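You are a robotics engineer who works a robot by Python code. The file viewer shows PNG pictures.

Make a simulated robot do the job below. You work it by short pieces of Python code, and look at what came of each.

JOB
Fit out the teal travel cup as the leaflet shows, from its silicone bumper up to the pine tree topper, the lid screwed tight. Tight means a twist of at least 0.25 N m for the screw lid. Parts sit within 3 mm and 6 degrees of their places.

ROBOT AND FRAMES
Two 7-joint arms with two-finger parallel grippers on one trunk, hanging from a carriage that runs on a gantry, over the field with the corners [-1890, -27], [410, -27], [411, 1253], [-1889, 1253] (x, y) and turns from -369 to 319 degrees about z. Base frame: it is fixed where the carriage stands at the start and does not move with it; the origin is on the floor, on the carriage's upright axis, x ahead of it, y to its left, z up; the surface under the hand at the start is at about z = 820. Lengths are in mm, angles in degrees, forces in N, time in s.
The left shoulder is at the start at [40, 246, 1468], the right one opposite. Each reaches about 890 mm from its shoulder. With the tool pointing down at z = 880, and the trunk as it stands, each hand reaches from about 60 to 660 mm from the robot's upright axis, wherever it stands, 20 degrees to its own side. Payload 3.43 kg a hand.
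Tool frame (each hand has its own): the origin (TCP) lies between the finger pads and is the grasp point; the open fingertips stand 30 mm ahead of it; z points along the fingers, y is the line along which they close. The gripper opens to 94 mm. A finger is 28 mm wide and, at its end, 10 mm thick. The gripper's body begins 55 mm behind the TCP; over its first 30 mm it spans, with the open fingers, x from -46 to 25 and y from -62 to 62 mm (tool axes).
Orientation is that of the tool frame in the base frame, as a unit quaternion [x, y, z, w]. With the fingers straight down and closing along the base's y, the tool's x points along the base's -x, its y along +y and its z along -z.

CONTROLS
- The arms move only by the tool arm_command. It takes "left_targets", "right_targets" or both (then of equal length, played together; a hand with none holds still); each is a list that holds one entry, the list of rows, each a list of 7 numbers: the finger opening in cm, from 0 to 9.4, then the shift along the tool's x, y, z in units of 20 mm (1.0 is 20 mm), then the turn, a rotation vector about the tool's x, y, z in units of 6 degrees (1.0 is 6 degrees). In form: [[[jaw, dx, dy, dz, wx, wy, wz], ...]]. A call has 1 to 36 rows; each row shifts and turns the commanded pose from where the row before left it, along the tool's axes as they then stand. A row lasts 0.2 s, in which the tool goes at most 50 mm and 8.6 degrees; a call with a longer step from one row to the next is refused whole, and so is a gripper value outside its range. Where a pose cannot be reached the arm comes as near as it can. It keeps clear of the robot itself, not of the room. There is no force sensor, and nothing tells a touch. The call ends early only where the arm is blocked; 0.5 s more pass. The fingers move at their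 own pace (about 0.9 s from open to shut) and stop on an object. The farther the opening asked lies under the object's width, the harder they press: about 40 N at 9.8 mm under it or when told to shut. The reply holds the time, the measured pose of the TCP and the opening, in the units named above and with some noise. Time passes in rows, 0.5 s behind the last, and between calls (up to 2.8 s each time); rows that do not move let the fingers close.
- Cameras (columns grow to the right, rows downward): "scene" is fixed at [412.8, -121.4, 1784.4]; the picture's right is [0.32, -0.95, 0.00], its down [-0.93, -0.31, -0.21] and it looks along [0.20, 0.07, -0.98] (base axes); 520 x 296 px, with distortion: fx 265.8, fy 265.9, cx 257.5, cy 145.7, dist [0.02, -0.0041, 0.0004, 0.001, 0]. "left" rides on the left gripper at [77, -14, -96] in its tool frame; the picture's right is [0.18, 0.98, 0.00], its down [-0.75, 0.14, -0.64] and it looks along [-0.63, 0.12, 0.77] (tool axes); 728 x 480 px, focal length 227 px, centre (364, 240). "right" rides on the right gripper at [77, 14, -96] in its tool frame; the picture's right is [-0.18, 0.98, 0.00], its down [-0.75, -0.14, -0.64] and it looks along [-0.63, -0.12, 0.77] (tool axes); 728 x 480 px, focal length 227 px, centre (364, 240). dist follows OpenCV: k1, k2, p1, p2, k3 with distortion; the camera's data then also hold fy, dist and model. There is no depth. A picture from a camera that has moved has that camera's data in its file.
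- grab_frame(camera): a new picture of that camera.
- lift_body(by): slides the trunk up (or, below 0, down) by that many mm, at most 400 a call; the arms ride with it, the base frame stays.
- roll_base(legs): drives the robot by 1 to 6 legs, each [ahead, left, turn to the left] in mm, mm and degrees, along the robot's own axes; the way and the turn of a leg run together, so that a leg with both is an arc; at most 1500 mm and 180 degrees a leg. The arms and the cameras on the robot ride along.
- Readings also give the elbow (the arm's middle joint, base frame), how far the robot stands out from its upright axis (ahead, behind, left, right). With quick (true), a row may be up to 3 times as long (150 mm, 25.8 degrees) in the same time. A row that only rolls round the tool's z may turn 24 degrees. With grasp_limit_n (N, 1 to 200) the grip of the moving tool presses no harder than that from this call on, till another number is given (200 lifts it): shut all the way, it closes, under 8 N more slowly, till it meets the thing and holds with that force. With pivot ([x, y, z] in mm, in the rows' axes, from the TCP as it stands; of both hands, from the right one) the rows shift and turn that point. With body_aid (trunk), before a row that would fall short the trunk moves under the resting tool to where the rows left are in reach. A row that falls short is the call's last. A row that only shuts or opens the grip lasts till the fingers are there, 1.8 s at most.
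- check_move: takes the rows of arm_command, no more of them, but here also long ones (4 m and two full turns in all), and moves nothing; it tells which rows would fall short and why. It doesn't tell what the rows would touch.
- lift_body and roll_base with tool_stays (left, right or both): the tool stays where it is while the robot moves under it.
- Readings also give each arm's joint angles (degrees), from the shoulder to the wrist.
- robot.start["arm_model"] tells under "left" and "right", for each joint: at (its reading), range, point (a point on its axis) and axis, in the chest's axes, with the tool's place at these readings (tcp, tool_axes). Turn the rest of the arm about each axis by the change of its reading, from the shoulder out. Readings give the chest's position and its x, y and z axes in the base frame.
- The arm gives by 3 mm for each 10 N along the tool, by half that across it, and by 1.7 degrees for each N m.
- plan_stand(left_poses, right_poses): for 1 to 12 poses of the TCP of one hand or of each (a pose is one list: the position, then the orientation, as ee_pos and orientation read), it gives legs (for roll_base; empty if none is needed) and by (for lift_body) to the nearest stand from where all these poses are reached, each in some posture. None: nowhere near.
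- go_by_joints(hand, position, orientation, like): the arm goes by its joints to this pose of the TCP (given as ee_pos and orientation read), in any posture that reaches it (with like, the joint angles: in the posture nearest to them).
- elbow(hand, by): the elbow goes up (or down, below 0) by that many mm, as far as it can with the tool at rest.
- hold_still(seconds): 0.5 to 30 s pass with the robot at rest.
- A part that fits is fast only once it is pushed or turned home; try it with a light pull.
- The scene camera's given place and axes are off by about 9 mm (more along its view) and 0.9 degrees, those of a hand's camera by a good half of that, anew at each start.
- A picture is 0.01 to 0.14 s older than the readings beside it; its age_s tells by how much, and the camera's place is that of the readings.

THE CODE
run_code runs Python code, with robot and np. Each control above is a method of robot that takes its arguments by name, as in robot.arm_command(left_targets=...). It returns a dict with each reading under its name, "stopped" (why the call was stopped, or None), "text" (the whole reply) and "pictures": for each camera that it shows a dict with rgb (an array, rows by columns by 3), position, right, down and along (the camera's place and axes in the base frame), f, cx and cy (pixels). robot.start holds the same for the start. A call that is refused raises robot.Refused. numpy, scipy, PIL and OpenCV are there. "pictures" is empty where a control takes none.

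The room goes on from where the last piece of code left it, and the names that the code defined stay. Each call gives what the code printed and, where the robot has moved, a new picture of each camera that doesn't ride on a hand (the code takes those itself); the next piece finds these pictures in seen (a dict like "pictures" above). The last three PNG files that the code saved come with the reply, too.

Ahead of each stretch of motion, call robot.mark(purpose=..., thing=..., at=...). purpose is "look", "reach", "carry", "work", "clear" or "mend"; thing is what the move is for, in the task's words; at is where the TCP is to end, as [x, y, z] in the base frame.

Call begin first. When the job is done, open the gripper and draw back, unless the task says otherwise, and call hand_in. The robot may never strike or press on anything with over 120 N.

Request:
begin()

```text
The code runs in /workdir/runs/start0.
time_s: 0.0
left_ee_pos: [614.3, 210.8, 1120.6]
left_orientation: [0.0, 1.0, 0.0, -0.001]
left_gripper_width: 93.9
left_joint angles: [38.9, -7.6, 12.8, 70.4, -38.8, -112.4, 31.2]
left_elbow: [273.6, 207.8, 1223.7]
right_ee_pos: [569.9, -276.7, 1040.0]
right_orientation: [-0.002, 1.0, 0.0, 0.0]
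right_gripper_width: 93.8
right_joint angles: [28.1, -2.5, 15.9, 75.0, -39.8, -105.1, 25.8]
right_elbow: [226.6, -239.2, 1182.4]
trunk travel left (down, up): [-781.0, 0.0]
robot x, y, heading: [0.7, -2.2, 0.1]
stands out: [667.0, 94.0, 311.0, 363.0]
chest position: [-0.3, -0.9, 1467.8]
chest axes: [[1.0, 0.0, 0.0], [0.0, 1.0, 0.0], [0.0, 0.0, 1.0]]
at 0 s; pictures: scene
```

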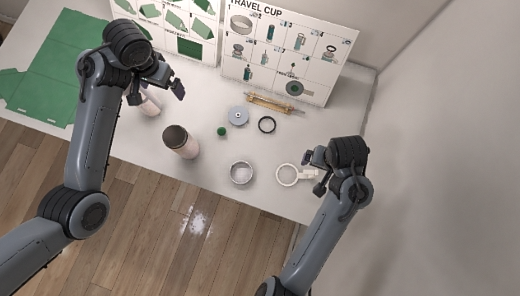

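```python
import cv2, os, json
from PIL import Image
print(robot.start.keys())
print({k:v for k,v in robot.start.items() if k not in ('pictures','text')})
P={}
for c in ['scene','left','right']:
    r=robot.grab_frame(camera=c)
    p=r['pictures'][c]; P[c]=p
    print(c,{k:v for k,v in p.items() if k!='rgb'})
    im=Image.fromarray(p['rgb'])
    s=3 if c=='scene' else 2
    im.resize((im.width*s,im.height*s),Image.LANCZOS).save(f'{c}0.png')
```

```text
dict_keys(['stopped', 'text', 'time_s', 'left_ee_pos', 'left_orientation', 'left_gripper_width', 'left_joint angles', 'left_elbow', 'right_ee_pos', 'right_orientation', 'right_gripper_width', 'right_joint angles', 'right_elbow', 'trunk travel left (down, up)', 'robot x, y, heading', 'stands out', 'chest position', 'chest axes', 'pictures', 'arm_model'])
{'stopped': None, 'time_s': 0.0, 'left_ee_pos': [614.3, 210.8, 1120.6], 'left_orientation': [0.0, 1.0, 0.0, -0.001], 'left_gripper_width': 93.9, 'left_joint angles': [38.9, -7.6, 12.8, 70.4, -38.8, -112.4, 31.2], 'left_elbow': [273.6, 207.8, 1223.7], 'right_ee_pos': [569.9, -276.7, 1040.0], 'right_orientation': [-0.002, 1.0, 0.0, 0.0], 'right_gripper_width': 93.8, 'right_joint angles': [28.1, -2.5, 15.9, 75.0, -39.8, -105.1, 25.8], 'right_elbow': [226.6, -239.2, 1182.4], 'trunk travel left (down, up)': [-781.0, 0.0], 'robot x, y, heading': [0.7, -2.2, 0.1], 'stands out': [667.0, 94.0, 311.0, 363.0], 'chest position': [-0.3, -0.9, 1467.8], 'chest axes': [[1.0, 0.0, 0.0], [0.0, 1.0, 0.0], [0.0, 0.0, 1.0]], 'arm_model': {'left': {'at': [38.93, -7.56, 12.79, 70.43, -38.77, -112.43, 31.17], 'range': [[-66.0, 170.0], [-23.0, 147.0], [-147.0, 147.0], [2.0, 144.0], [-84.0, 84.0], [-115.0, 115.0], [-172.0, 172.0]], 'point': [[40.0, 173.2, 0.0], [40.0, 246.2, 0.0], [103.3, 232.8, -78.4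], [275.3, 208.5, -242.8], [551.8, 248.4, -187.4], [613.6, 211.0, -157.6], [613.6, 211.0, -212.6]], 'axis': [[0.0, -1.0, 0.0], [0.7779, 0.0, 0.6284], [-0.6229, 0.1316, 0.7711], [0.0916, -0.9667, 0.239], [-0.3267, 0.1975, 0.9243], [-0.5176, -0.8556, -0.0001], [-0.0002, 0.0, 1.0]], 'slides': [False, False, False, False, False, False, False], 'tcp': [613.7, 211.0, -347.6], 'tool_axes': [[-1.0, -0.0001, -0.0002], [-0.0001, 1.0, 0.0], [0.0002, 0.0, -1.0]]}, 'right': {'at': [28.14, -2.49, 15.94, 74.98, -39.84, -105.06, 25.82], 'range': [[-66.0, 170.0], [-23.0, 147.0], [-147.0, 147.0], [2.0, 144.0], [-84.0, 84.0], [-115.0, 115.0], [-172.0, 172.0]], 'point': [[40.0, -173.2, 0.0], [40.0, -246.2, 0.0], [87.9, -241.8, -89.5], [226.3, -240.0, -284.6], [501.5, -308.3, -258.3], [569.5, -275.4, -238.0], [569.5, -275.4, -293.0]], 'axis': [[0.0, -1.0, 0.0], [-0.8818, 0.0, -0.4717], [0.4712, 0.0435, -0.8809], [-0.2225, -0.9606, -0.1665], [0.2339, 0.1132, -0.9656], [0.4356, -0.9002, 0.0], [0.0001, 0.0, -1.0]], 'slides': [False, False, False, False, False, False, False], 'tcp': [569.5, -275.4, -428.0], 'tool_axes': [[-1.0, 0.0, -0.0001], [0.0, 1.0, 0.0], [0.0001, 0.0, -1.0]]}}}
scene {'position': array([ 412.8, -121.4, 1784.4]), 'right': array([ 0.3171, -0.9484,  0.    ]), 'down': array([-0.9276, -0.3101, -0.2085]), 'along': array([ 0.1977,  0.0661, -0.978 ]), 'f': 265.8, 'cx': 257.5, 'cy': 145.7, 'fy': 265.9, 'dist': array([ 0.02  , -0.0041,  0.0004,  0.001 ,  0.    ]), 'model': 'radial', 'age_s': 0.125}
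left {'position': array([ 537.1,  196.9, 1217.7]), 'right': array([-1.844e-01,  9.829e-01,  4.000e-04]), 'down': array([0.7535, 0.1411, 0.6421]), 'along': array([ 0.631 ,  0.1187, -0.7666]), 'f': 227.2, 'cx': 364.0, 'cy': 240.0, 'age_s': 0.015}
right {'position': array([ 494.1, -260.6, 1135.7]), 'right': array([1.849e-01, 9.828e-01, 4.000e-04]), 'down': array([ 0.7534, -0.1421,  0.642 ]), 'along': array([ 0.631 , -0.1183, -0.7668]), 'f': 227.2, 'cx': 364.0, 'cy': 240.0, 'age_s': 0.028}
at 0 s; pictures: scene0.png, left0.png, right0.png
```

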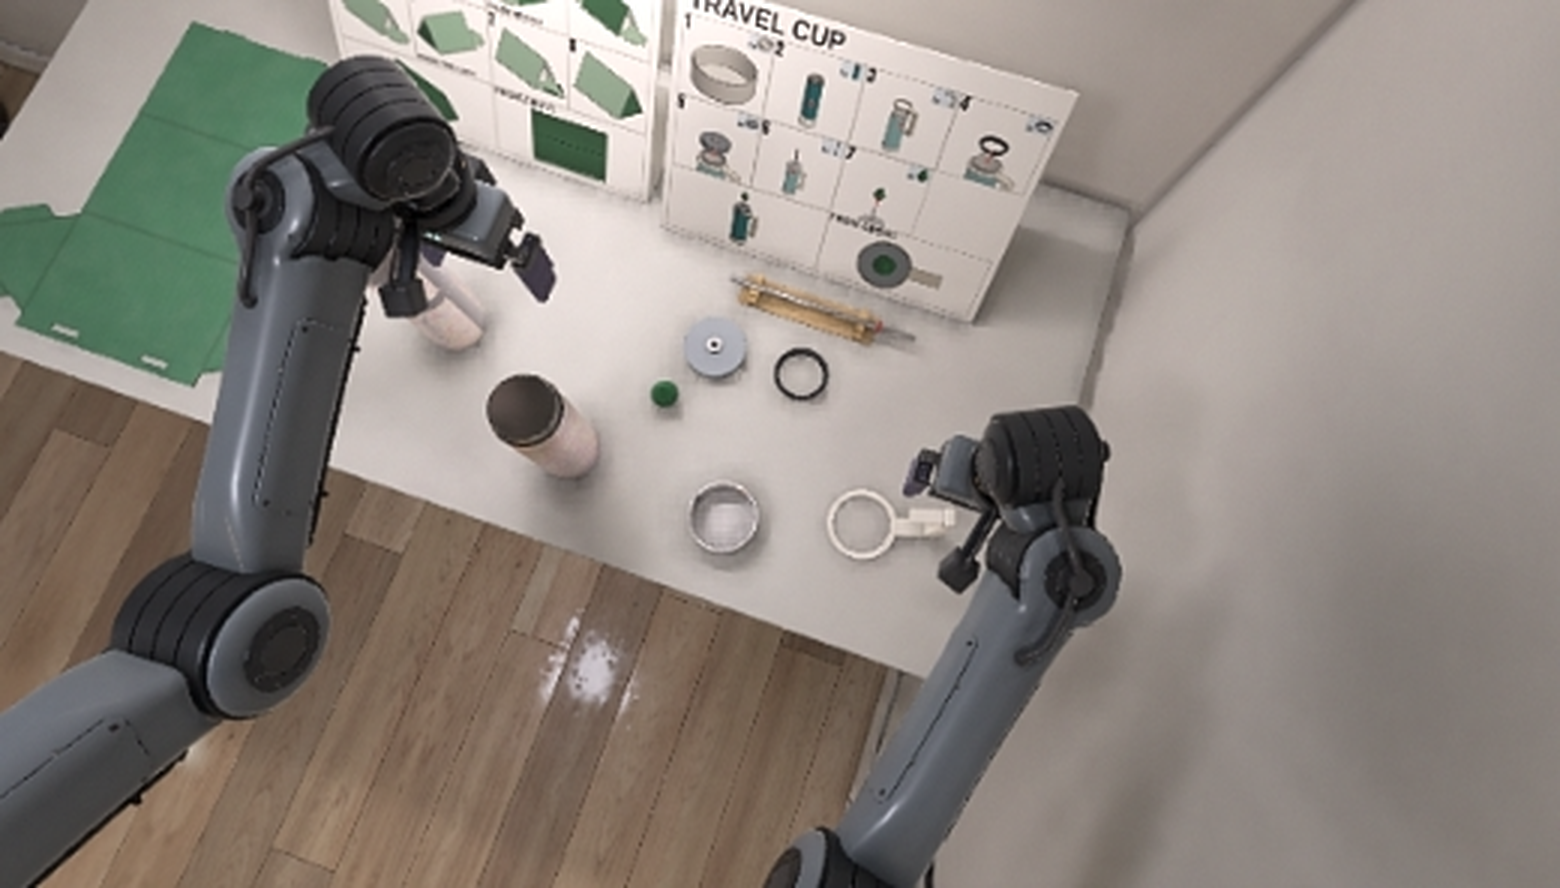

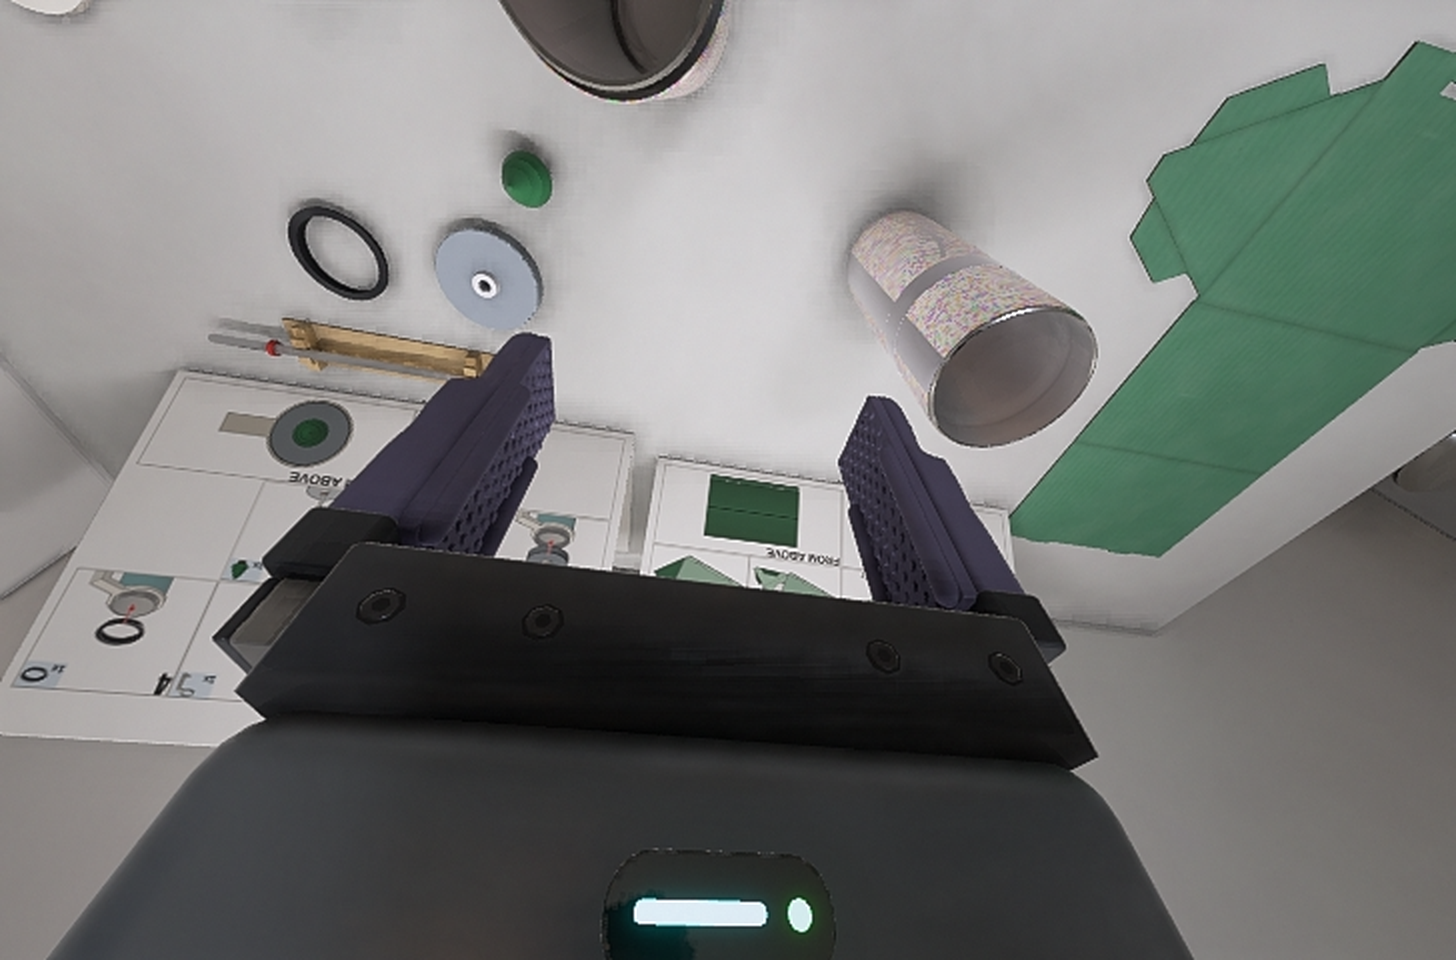

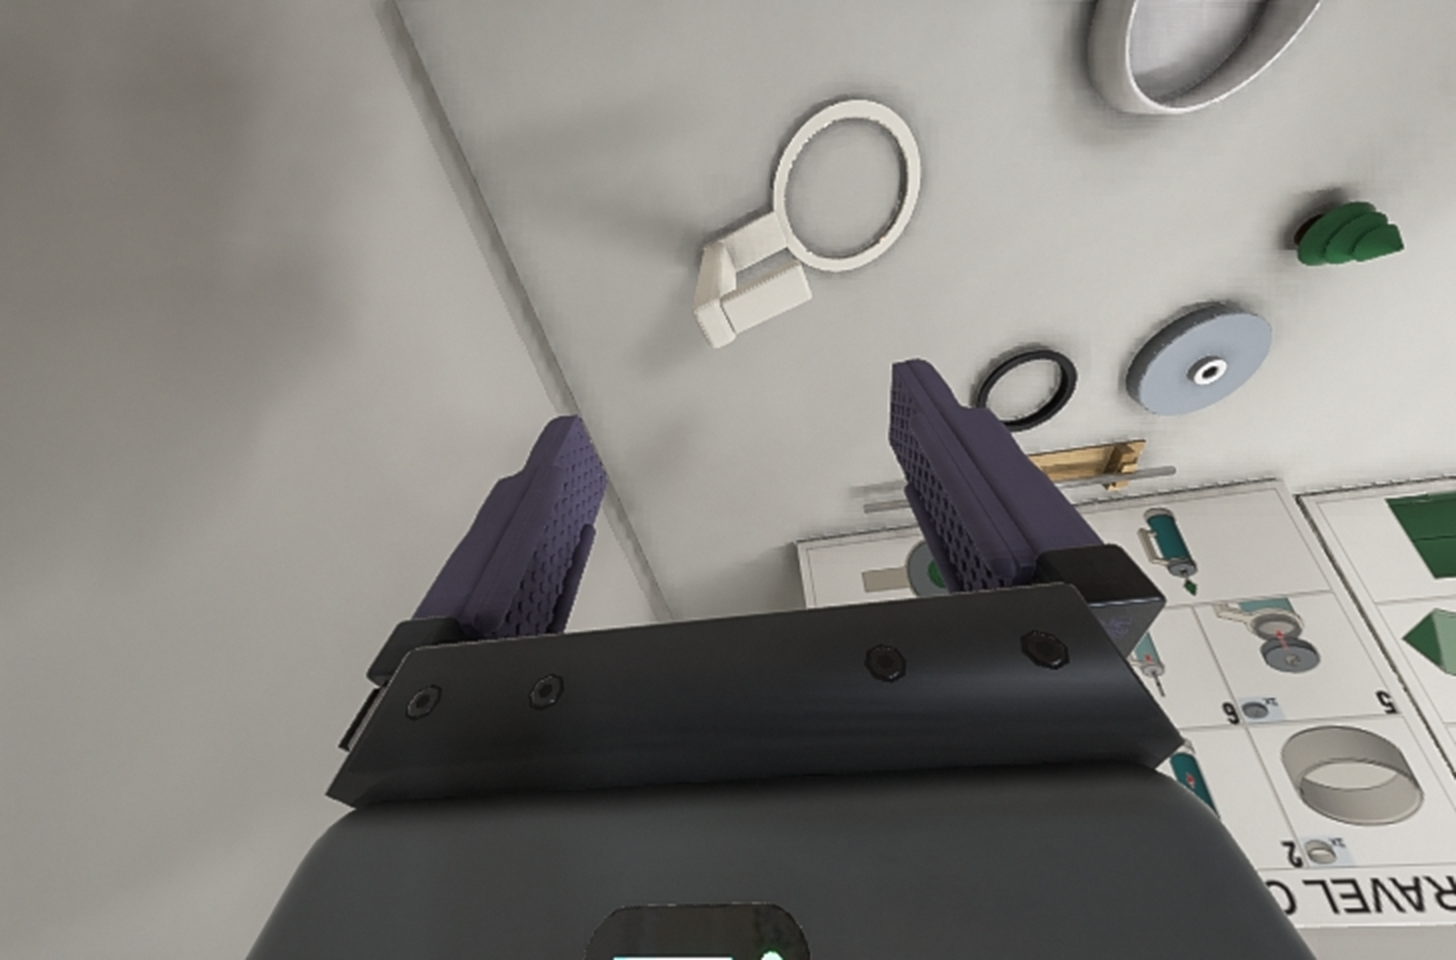

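```python
def grab(c,n=1):
    ims=[]
    for i in range(n):
        r=robot.grab_frame(camera=c); p=r['pictures'][c]; ims.append(p['rgb'].astype(np.float32))
    p=dict(p); p['rgb']=np.clip(np.mean(ims,0)+.5,0,255).astype(np.uint8); p['f32']=np.mean(ims,0); p['r']=r
    return p
def crop(p,box,s,name,rot=0):
    im=Image.fromarray(p['rgb']).crop(box)
    im=im.resize((int(im.width*s),int(im.height*s)),Image.BICUBIC)
    if rot: im=im.rotate(rot,expand=True)
    im.save(name)
S0=grab('scene',8); L0=grab('left',6); R0=grab('right',6)
crop(S0,(215,0,365,115),10,'a.png')
crop(S0,(115,70,335,200),7,'b.png')
crop(L0,(0,170,330,380),4.5,'c.png',180)
print(S0['r']['time_s'] if 'time_s' in S0['r'] else S0['r'].keys())
```

```text
dict_keys(['stopped', 'text', 'taken', 'pictures'])
at 0 s; pictures: a.png, b.png, c.png
```

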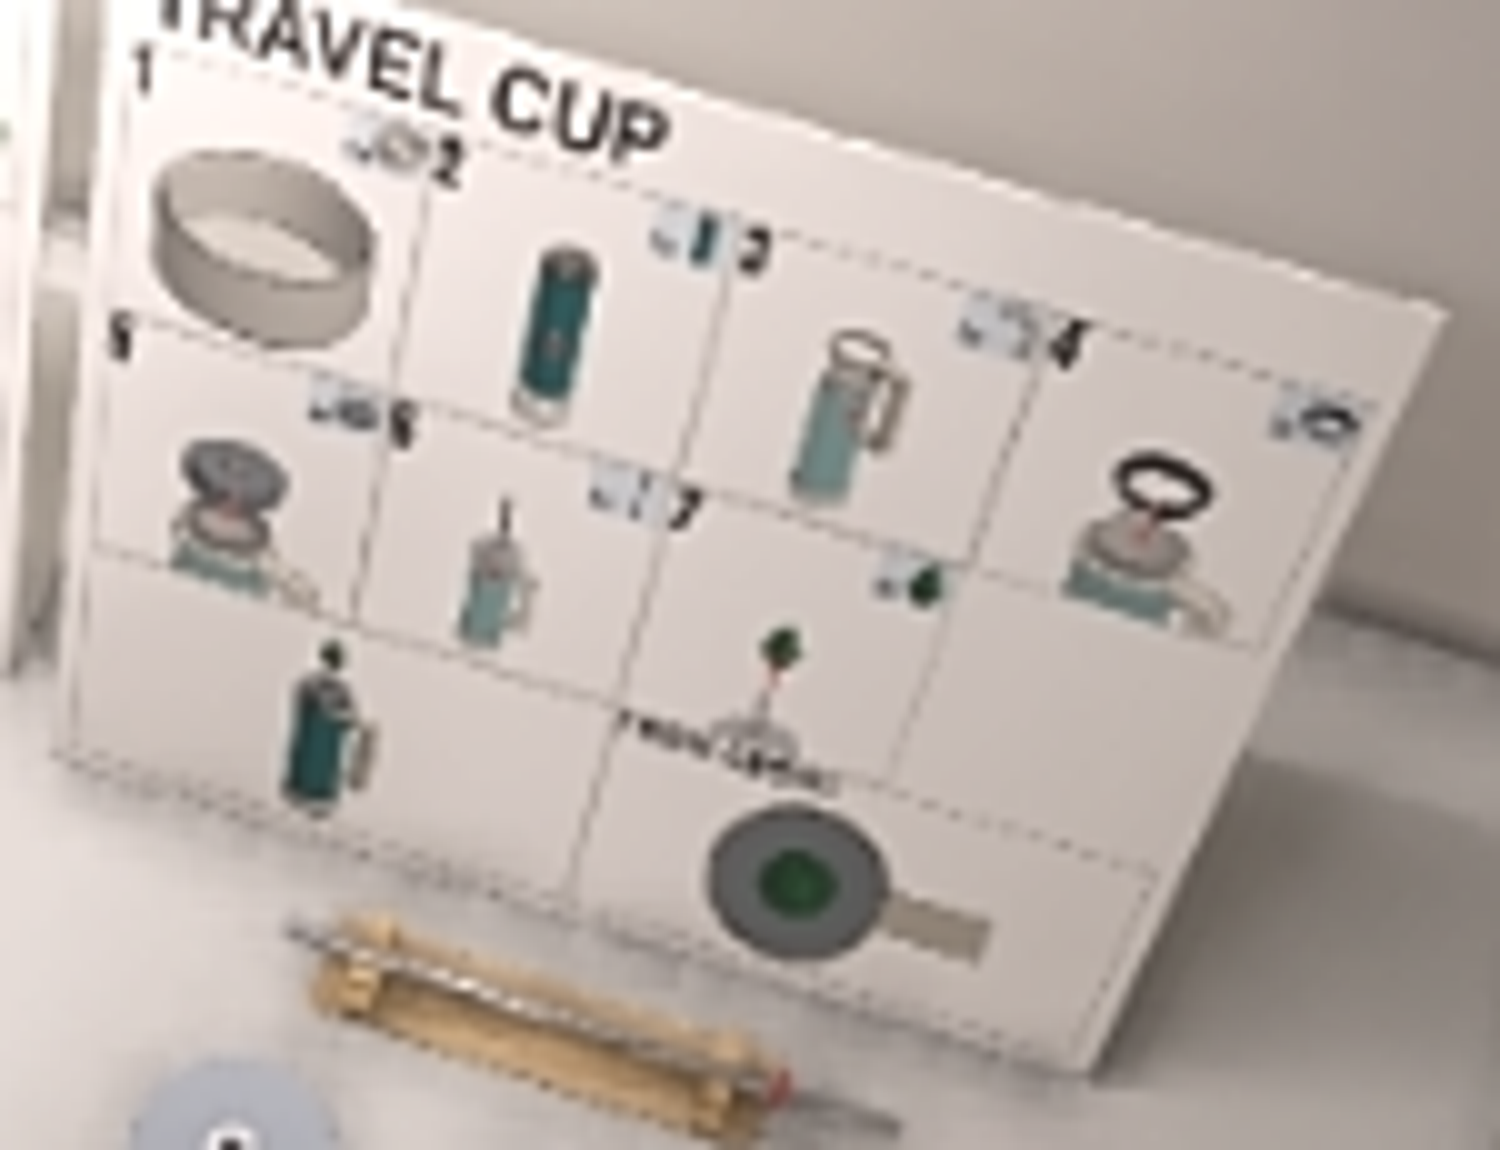

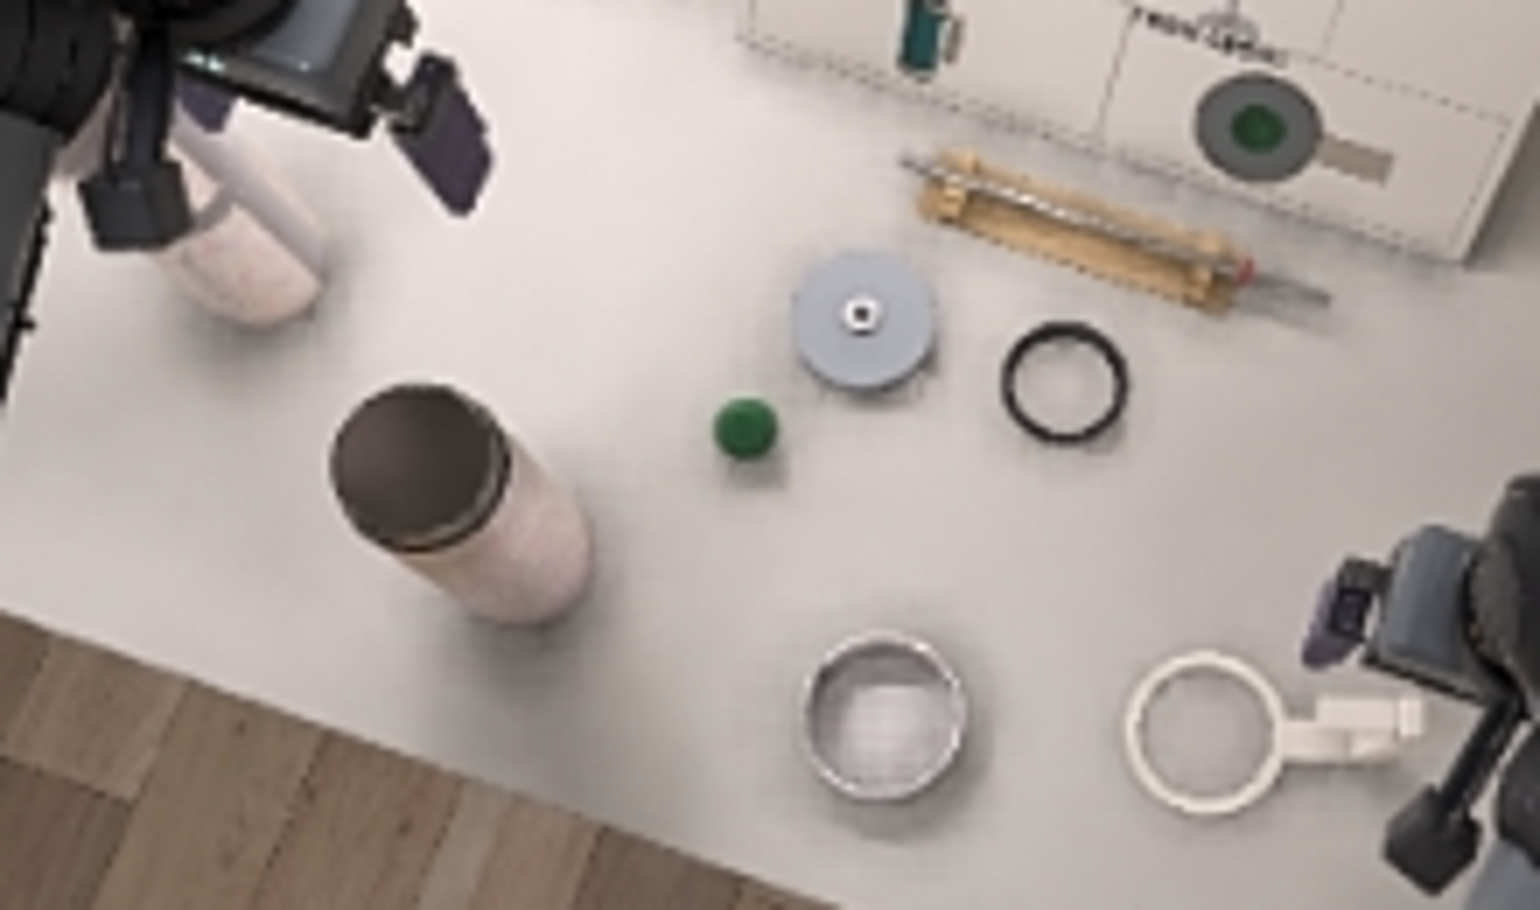

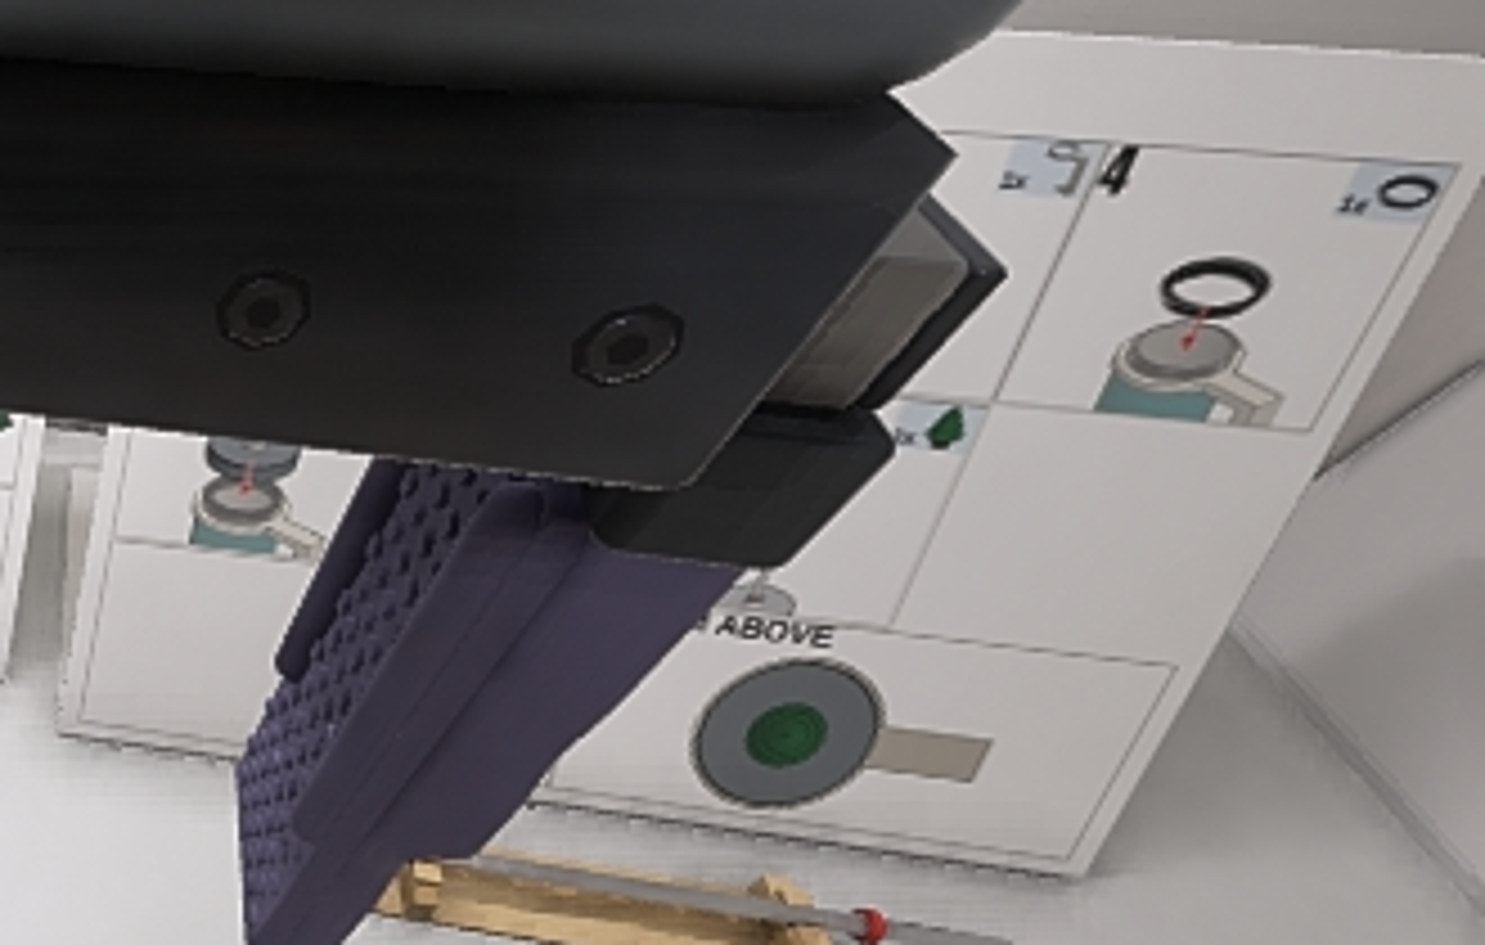

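```python
crop(L0,(200,0,570,240),4,'a.png')
crop(R0,(330,0,728,280),3.8,'b.png')
crop(R0,(540,230,728,480),6,'c.png',180)
```

```text
at 0 s; pictures: a.png, b.png, c.png
```

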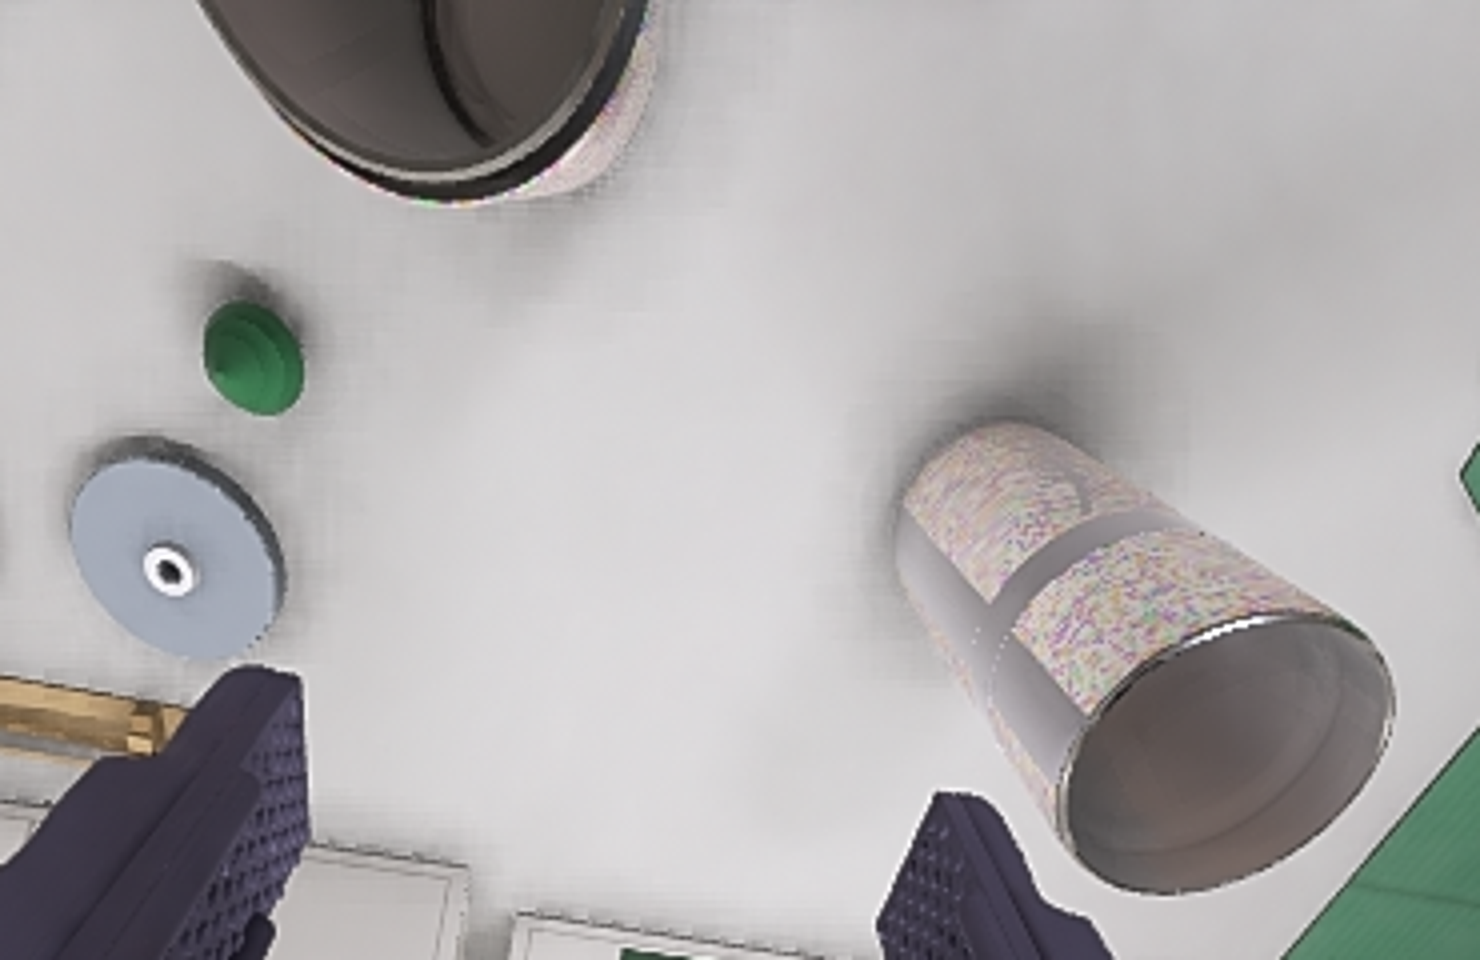

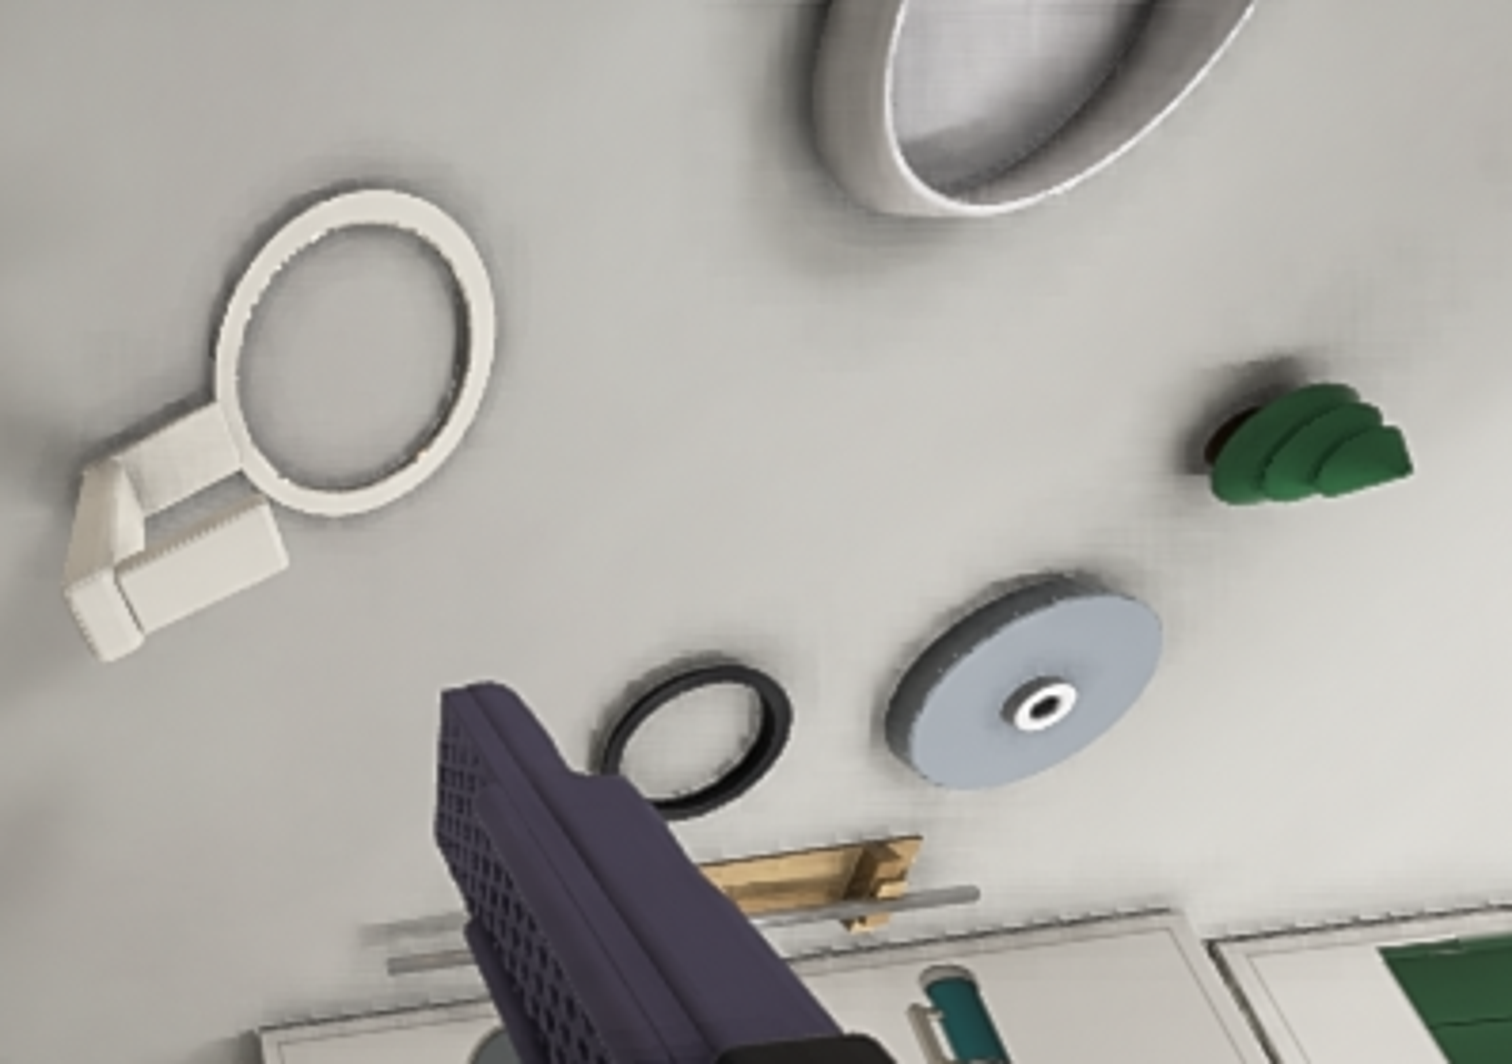

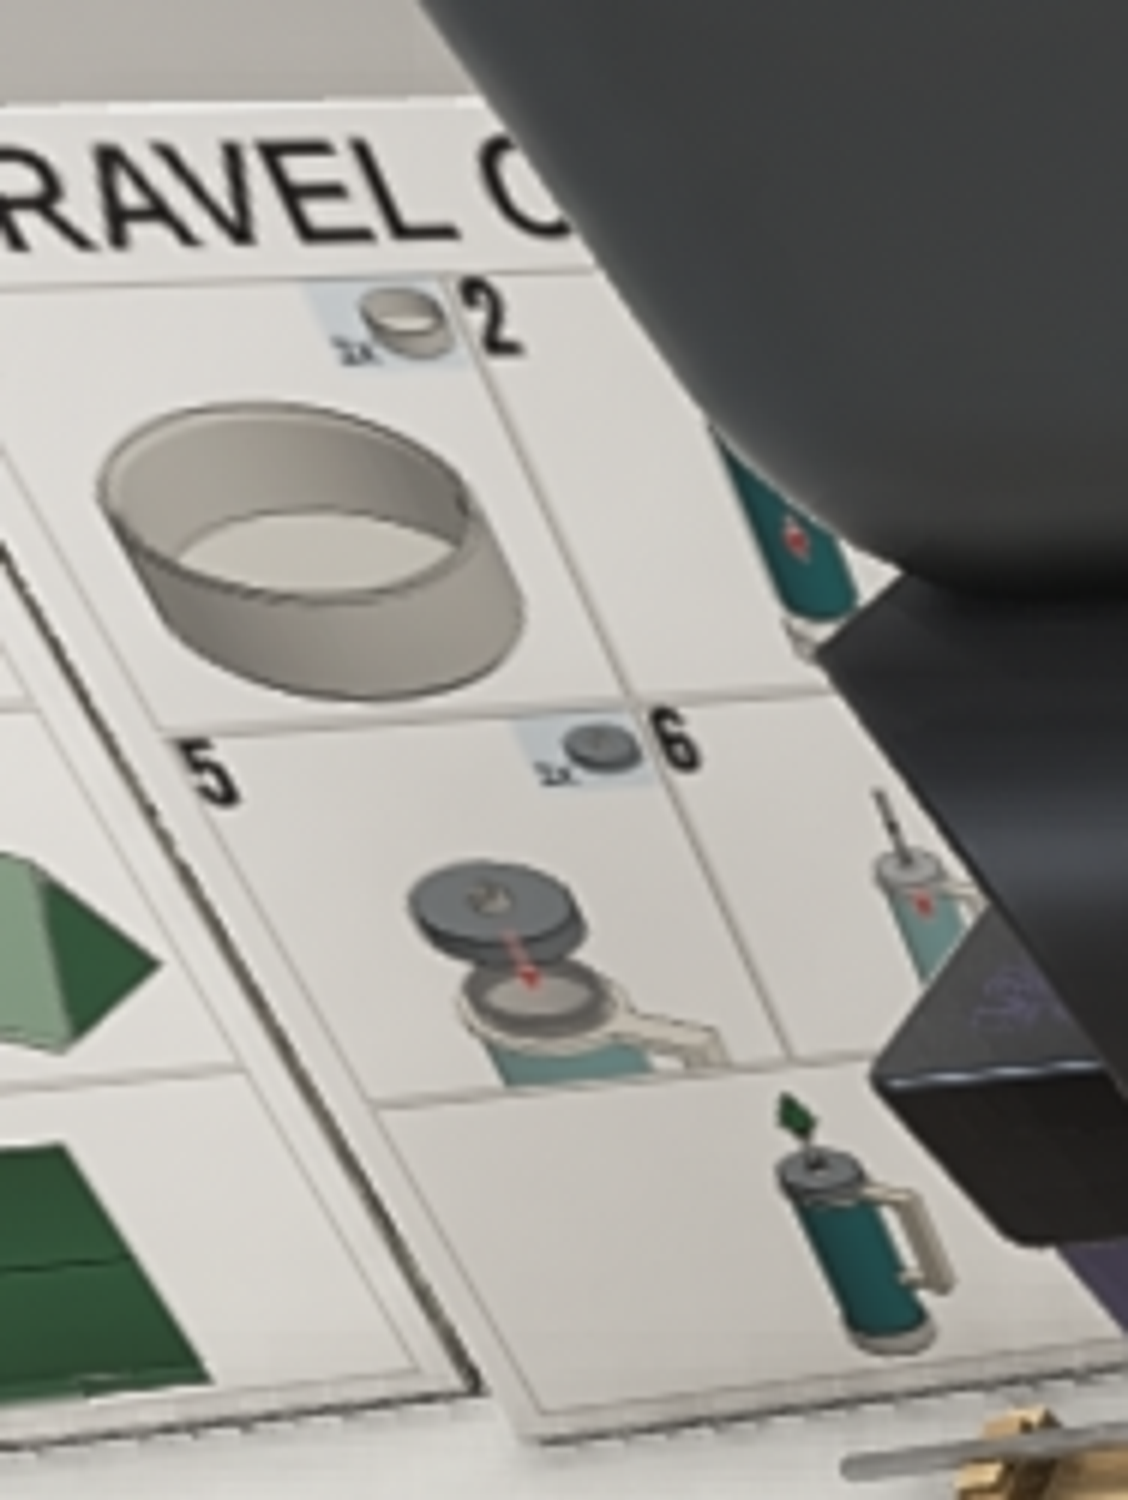

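```python
from scipy.spatial.transform import Rotation as Rot
from scipy.optimize import least_squares
from scipy import ndimage as ndi
def cam_of(p):
    R=np.array([p['right'],p['down'],p['along']],float).T
    u,_,vt=np.linalg.svd(R); R=u@vt
    return dict(R=R,t=np.array(p['position'],float),f=p['f'],fy=p.get('fy',p['f']),cx=p['cx'],cy=p['cy'],dist=p.get('dist',None))
def proj(c,X):
    X=np.atleast_2d(np.array(X,float)); q=(X-c['t'])@c['R']
    x=q[:,0]/q[:,2]; y=q[:,1]/q[:,2]
    if c['dist'] is not None:
        k1,k2,p1,p2,k3=c['dist']; r2=x*x+y*y; d=1+k1*r2+k2*r2*r2+k3*r2**3
        x,y=x*d+2*p1*x*y+p2*(r2+2*x*x), y*d+p1*(r2+2*y*y)+2*p2*x*y
    return np.stack([c['f']*x+c['cx'],c['fy']*y+c['cy']],1)
def ray(c,uv):
    uv=np.atleast_2d(np.array(uv,float))
    x=(uv[:,0]-c['cx'])/c['f']; y=(uv[:,1]-c['cy'])/c['fy']
    if c['dist'] is not None:
        xy=cv2.undistortPoints(np.stack([x,y],1).reshape(-1,1,2),np.eye(3),np.array(c['dist'])).reshape(-1,2); x,y=xy[:,0],xy[:,1]
    d=np.stack([x,y,np.ones_like(x)],1)@c['R'].T
    return d/np.linalg.norm(d,axis=1)[:,None]
def onz(c,uv,z):
    d=ray(c,uv); s=(z-c['t'][2])/d[:,2]
    return c['t']+d*s[:,None]
def tri(obs):
    A=np.zeros((3,3)); b=np.zeros(3)
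    for c,uv in obs:
        d=ray(c,uv)[0]; M=np.eye(3)-np.outer(d,d); A+=M; b+=M@c['t']
    X=np.linalg.solve(A,b)
    return X,[np.round(proj(c,X)[0]-uv,1) for c,uv in obs]
np.set_printoptions(precision=2,suppress=True,linewidth=160)
cS,cL,cR=cam_of(S0),cam_of(L0),cam_of(R0)
def sb(x,y): return (115+x/7-.5,70+y/7-.5)
def la(x,y): return (200+x/4-.5,y/4-.5)
def rb(x,y): return (330+x/3.8-.5,y/3.8-.5)
print('lid hole',tri([(cS,sb(861,313)),(cL,la(169,571)),(cR,rb(1045,707))]))
print('lid hole LR',tri([(cL,la(169,571)),(cR,rb(1045,707))]))
print('tree tip',tri([(cL,la(222,374)),(cR,rb(1412,467))]))
print('straw end',tri([(cS,sb(901,160)),(cR,rb(978,892))]))
print('straw end2',tri([(cS,sb(1330,300)),(cR,rb(388,966)),(cL,(104.5,168.5))]))
print('straw collar',tri([(cS,sb(1245,270)),(cL,(136,173.5))]))
for n,uv,z in [('bumper',sb(885,717),850),('cup top',sb(420,466),1000),('cup bot',sb(527,560),820),('lid',sb(863,320),835),('seal',sb(1065,382),825),('ring',sb(1205,733),826),('tree',sb(746,428),835)]:
    print(n,onz(cS,uv,z))
print('ring R',onz(cR,rb(352,352),826),'seal R',onz(cR,rb(695,742),826), 'seal L', onz(cL,(169,125),826))
```

```text
lid hole (array([686.36,  37.72, 855.38]), [array([2.5, 1.6]), array([3.8, 6. ]), array([ 7.6, -4.1])])
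lid hole LR (array([684.88,  30.51, 854.05]), [array([-0.9,  3.8]), array([ 1.3, -4.6])])
tree tip (array([608.77,  68.47, 879.3 ]), [array([-0.6,  4.6]), array([ 3.2, -5.8])])
straw end (array([784.44,  56.27, 845.03]), [array([ 0.9, -0.7]), array([ 2.1, -2.2])])
straw end2 (array([ 768.23, -190.98,  859.26]), [array([2. , 1.7]), array([ 4.2, -2.1]), array([2.3, 4.3])])
straw collar (array([ 763.24, -136.76,  867.95]), [array([-0.2,  2. ]), array([1.7, 4.5])])
bumper [[493.72 -32.83 850.  ]]
cup top [[ 519.8   180.24 1000.  ]]
cup bot [[514.81 176.64 820.  ]]
lid [[691.95  49.76 835.  ]]
seal [[696.37 -62.78 825.  ]]
ring [[ 540.28 -189.42  826.  ]]
tree [[615.99  88.54 835.  ]]
ring R [[ 543.24 -201.62  826.  ]] seal R [[702.5  -69.49 826.  ]] seal L [[683.41 -88.73 826.  ]]
at 0 s; pictures: none, as the robot has not moved
```

```python
AM=robot.start['arm_model']
def fk(side,q,chest=(0,0,1467.8),yaw=0,full=False):
    m=AM[side]; R=np.eye(3); t=np.zeros(3); pts=[]
    for i in range(7):
        a=np.array(m['axis'][i]); a/=np.linalg.norm(a); p=np.array(m['point'][i])
        pts.append(R@p+t)
        Ri=Rot.from_rotvec(a*np.radians(q[i]-m['at'][i])).as_matrix()
        t=R@(p-Ri@p)+t; R=R@Ri
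    Rz=Rot.from_euler('z',yaw,degrees=True).as_matrix()
    P=Rz@(R@np.array(m['tcp'])+t)+chest; Rt=Rz@R@np.array(m['tool_axes']).T
    if full: return P,Rt,np.array(pts)@Rz.T+chest
    return P,Rt
for s in ['left','right']:
    print(s,fk(s,AM[s]['at'])); print(fk(s,[0,0,0,0,0,0,0],full=True)); print(fk(s,[0,0,0,90,0,0,0],full=True))
def s3(x,y): return (x/3-.5,y/3-.5)
for n,uv in [('table front',s3(335,467)),('table front',s3(925,677)),('table front',s3(5,355)),('corner',s3(1130,210)),('wall',s3(1082,400)),('board R',s3(972,320)),('board L',s3(663,228)),('tumbler',s3(452,322))]:
    print(n,onz(cS,uv,820))
print('wall by R',onz(cR,[(195,5),(280,195),(330,300)],820))
print('board top R',tri([(cS,s3(1078,92)),(cL,(-3,366))]))
print('board bot R',tri([(cS,s3(972,320)),(cL,(89,185)),(cR,(398,271))]))
print('board bot L',tri([(cS,s3(663,228)),(cL,(317,216)),(cR,(641,240))]))
```

```text
left (array([ 613.7,  211. , 1120.2]), array([[-1., -0.,  0.],
       [-0.,  1.,  0.],
       [-0.,  0., -1.]]))
(array([ 40.04, 246.17, 577.81]), array([[-1., -0., -0.],
       [-0.,  1., -0.],
       [ 0., -0., -1.]]), array([[  40.  ,  173.2 , 1467.8 ],
       [  40.  ,  246.2 , 1467.8 ],
       [  39.98,  246.17, 1366.15],
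       [  71.26,  246.21, 1129.03],
       [  40.02,  246.19,  845.95],
       [  39.99,  246.18,  767.81],
       [  39.97,  246.17,  712.81]]))
(array([ 622.49,  246.24, 1097.82]), array([[-0., -0.,  1.],
       [-0.,  1.,  0.],
       [-1., -0., -0.]]), array([[  40.  ,  173.2 , 1467.8 ],
       [  40.  ,  246.2 , 1467.8 ],
       [  39.98,  246.17, 1366.15],
       [  71.26,  246.21, 1129.03],
       [ 354.35,  246.23, 1097.79],
       [ 432.49,  246.22, 1097.76],
       [ 487.49,  246.22, 1097.75]]))
right (array([ 569.5, -275.4, 1039.8]), array([[-1.,  0.,  0.],
       [ 0.,  1.,  0.],
       [-0.,  0., -1.]]))
(array([  39.96, -246.08,  577.76]), array([[-1.,  0.,  0.],
       [ 0.,  1.,  0.],
       [-0.,  0., -1.]]), array([[  40.  , -173.2 , 1467.8 ],
       [  40.  , -246.2 , 1467.8 ],
       [  40.03, -246.21, 1366.19],
       [  71.24, -246.16, 1129.03],
       [  40.  , -246.12,  845.98],
       [  39.97, -246.11,  767.76],
       [  39.97, -246.1 ,  712.76]]))
(array([ 622.51, -246.19, 1097.75]), array([[ 0.,  0.,  1.],
       [ 0.,  1., -0.],
       [-1.,  0.,  0.]]), array([[  40.  , -173.2 , 1467.8 ],
       [  40.  , -246.2 , 1467.8 ],
       [  40.03, -246.21, 1366.19],
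       [  71.24, -246.16, 1129.03],
       [ 354.29, -246.18, 1097.79],
       [ 432.51, -246.19, 1097.76],
       [ 487.51, -246.19, 1097.76]]))
table front [[404.09 441.53 820.  ]]
table front [[ 395.38 -311.67  820.  ]]
table front [[404.59 889.12 820.  ]]
corner [[1045.56 -400.85  820.  ]]
wall [[ 775.93 -404.13  820.  ]]
board R [[ 834.29 -246.46  820.  ]]
board L [[828.86 170.96 820.  ]]
tumbler [[621.69 380.83 820.  ]]
wall by R [[ 431.04 -415.56  820.  ]
 [ 640.07 -420.76  820.  ]
 [ 918.17 -420.72  820.  ]]
board top R (array([ 972.45, -247.84, 1087.38]), [array([0.2, 1.4]), array([1.7, 2.2])])
board bot R (array([ 817.13, -250.73,  845.2 ]), [array([1.5, 2.1]), array([1.9, 4.3]), array([ 3. , -1.4])])
board bot L (array([815.86, 155.83, 840.6 ]), [array([1.8, 1.6]), array([1.6, 5.3]), array([ 3.2, -3.7])])
at 0 s; pictures: none, as the robot has not moved
```

```python
def frame(zaz,pitch,roll):
    # tool z at azimuth zaz, pitch below horizontal; roll 0: camera (tool x) up
    a,p=np.radians([zaz,pitch])
    z=np.array([np.cos(a)*np.cos(p),np.sin(a)*np.cos(p),-np.sin(p)])
    x=np.array([np.cos(a)*np.sin(p),np.sin(a)*np.sin(p),np.cos(p)])
    R=np.stack([x,np.cross(z,x),z],1)
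    return R@Rot.from_euler('z',roll,degrees=True).as_matrix()
def ik(side,P,R,chest,q0=None,n=25,yaw=0,seed=0):
    rg=np.array(AM[side]['range']); rng=np.random.default_rng(seed); out=[]
    mid=rg.mean(1); half=(rg[:,1]-rg[:,0])/2
    for k in range(n if q0 is None else 1):
        s=np.clip(q0,rg[:,0]+.1,rg[:,1]-.1) if q0 is not None else np.array([rng.uniform(-20,60),rng.uniform(0,60),rng.uniform(-60,60),rng.uniform(30,110),rng.uniform(-60,60),rng.uniform(-90,90),rng.uniform(-165,165)])
        def f(q):
            p,r=fk(side,q,chest,yaw)
            reg=((q-mid)/half)**5*.3 if q0 is None else np.r_[(q-s)*.003,((q-mid)/half)**9*.1]
            return np.r_[p-P,Rot.from_matrix(r@R.T).as_rotvec()*300,reg]
        r=least_squares(f,s,bounds=(rg[:,0],rg[:,1]),max_nfev=60)
        if np.linalg.norm(r.fun[:6])<1: out.append((np.min(np.minimum(r.x-rg[:,0],rg[:,1]-r.x)),r.x))
    out.sort(key=lambda a:-a[0]); return out
import time
t0=time.time()
for cz in [1468,1350]:
  for az in [-90,-60,-30]:
    for roll in [0,180]:
        for P in [(517,178,930),(494,-33,930)]:
            o=ik('left',np.array(P),frame(az,0,roll),(0,0,cz),n=6)
            print(cz,az,roll,P,[np.round(a[1]) for a in o[:1]],[round(a[0]) for a in o])
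print(time.time()-t0)
```

```text
1468 -90 0 (517, 178, 930) [] []
1468 -90 0 (494, -33, 930) [] []
1468 -90 180 (517, 178, 930) [] []
1468 -90 180 (494, -33, 930) [] []
1468 -60 0 (517, 178, 930) [array([  28.,   29.,  -79.,   43.,   29.,   57., -120.])] [41, 38, 33, 32, 29, 10]
1468 -60 0 (494, -33, 930) [array([  29.,   14.,  -88.,   48.,   30.,   36., -128.])] [37, 33, 31, 21, 15, 13]
1468 -60 180 (517, 178, 930) [array([ 24.,  30., -59.,  47.,  -5.,  58.,  31.])] [45, 40, 37, 35, 26]
1468 -60 180 (494, -33, 930) [array([ 26.,  15., -78.,  50.,  19.,  39.,  42.])] [38, 37, 29, 28, 23]
1468 -30 0 (517, 178, 930) [array([  17.,   30.,  -74.,   59.,   44.,   25., -125.])] [40, 32, 27, 24, 21, 15]
1468 -30 0 (494, -33, 930) [array([  15.,    7.,  -73.,   53.,   42.,   18., -142.])] [30, 30, 26, 21, 21, 9]
1468 -30 180 (517, 178, 930) [array([  4.,  25., -41.,  65.,  15.,  33.,  30.])] [48, 43, 36, 33, 26]
1468 -30 180 (494, -33, 930) [array([ 14.,   7., -69.,  54.,  39.,  20.,  35.])] [30, 27, 22, 22, 21]
1350 -90 0 (517, 178, 930) [array([  49.,   39.,  -95.,   56.,   13.,   74., -121.])] [41, 41, 35, 33, 27, 8]
1350 -90 0 (494, -33, 930) [array([  50.,   25.,  -97.,   64.,   10.,   50., -126.])] [46, 27, 18, 15, 15, 4]
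1350 -90 180 (517, 178, 930) [array([ 50.,  39., -97.,  55.,  20.,  74.,  65.])] [41, 41, 34, 31]
1350 -90 180 (494, -33, 930) [array([ 50.,  25., -96.,  64.,   9.,  50.,  54.])] [48, 48, 43, 35, 13]
1350 -60 0 (517, 178, 930) [array([  39.,   50.,  -91.,   78.,   30.,   37., -118.])] [54, 28, 27, 21, 17, 0]
1350 -60 0 (494, -33, 930) [array([  41.,   30.,  -96.,   82.,   30.,   16., -127.])] [45, 18, 17, 17, 16, 8]
1350 -60 180 (517, 178, 930) [array([ 19.,  46., -54.,  80.,  -3.,  41.,  40.])] [64, 62, 43, 39, 18]
1350 -60 180 (494, -33, 930) [array([ 32.,  30., -81.,  83.,  18.,  19.,  44.])] [53, 50, 34, 34, 26]
1350 -30 0 (517, 178, 930) [array([  23.,   47.,  -79.,   91.,   43.,    7., -130.])] [41, 25, 22, 18, 14, 6]
1350 -30 0 (494, -33, 930) [array([  33.,   21.,  -99.,   83.,   56.,  -12., -138.])] [28, 22, 18, 15, 14, 9]
1350 -30 180 (517, 178, 930) [array([ -1.,  37., -38.,  94.,  13.,  15.,  32.])] [50, 47, 39, 37, 25]
1350 -30 180 (494, -33, 930) [array([ 16.,  20., -72.,  87.,  39.,  -0.,  28.])] [43, 38, 28, 25, 21]
58.117785692214966
at 0 s; pictures: none, as the robot has not moved
```

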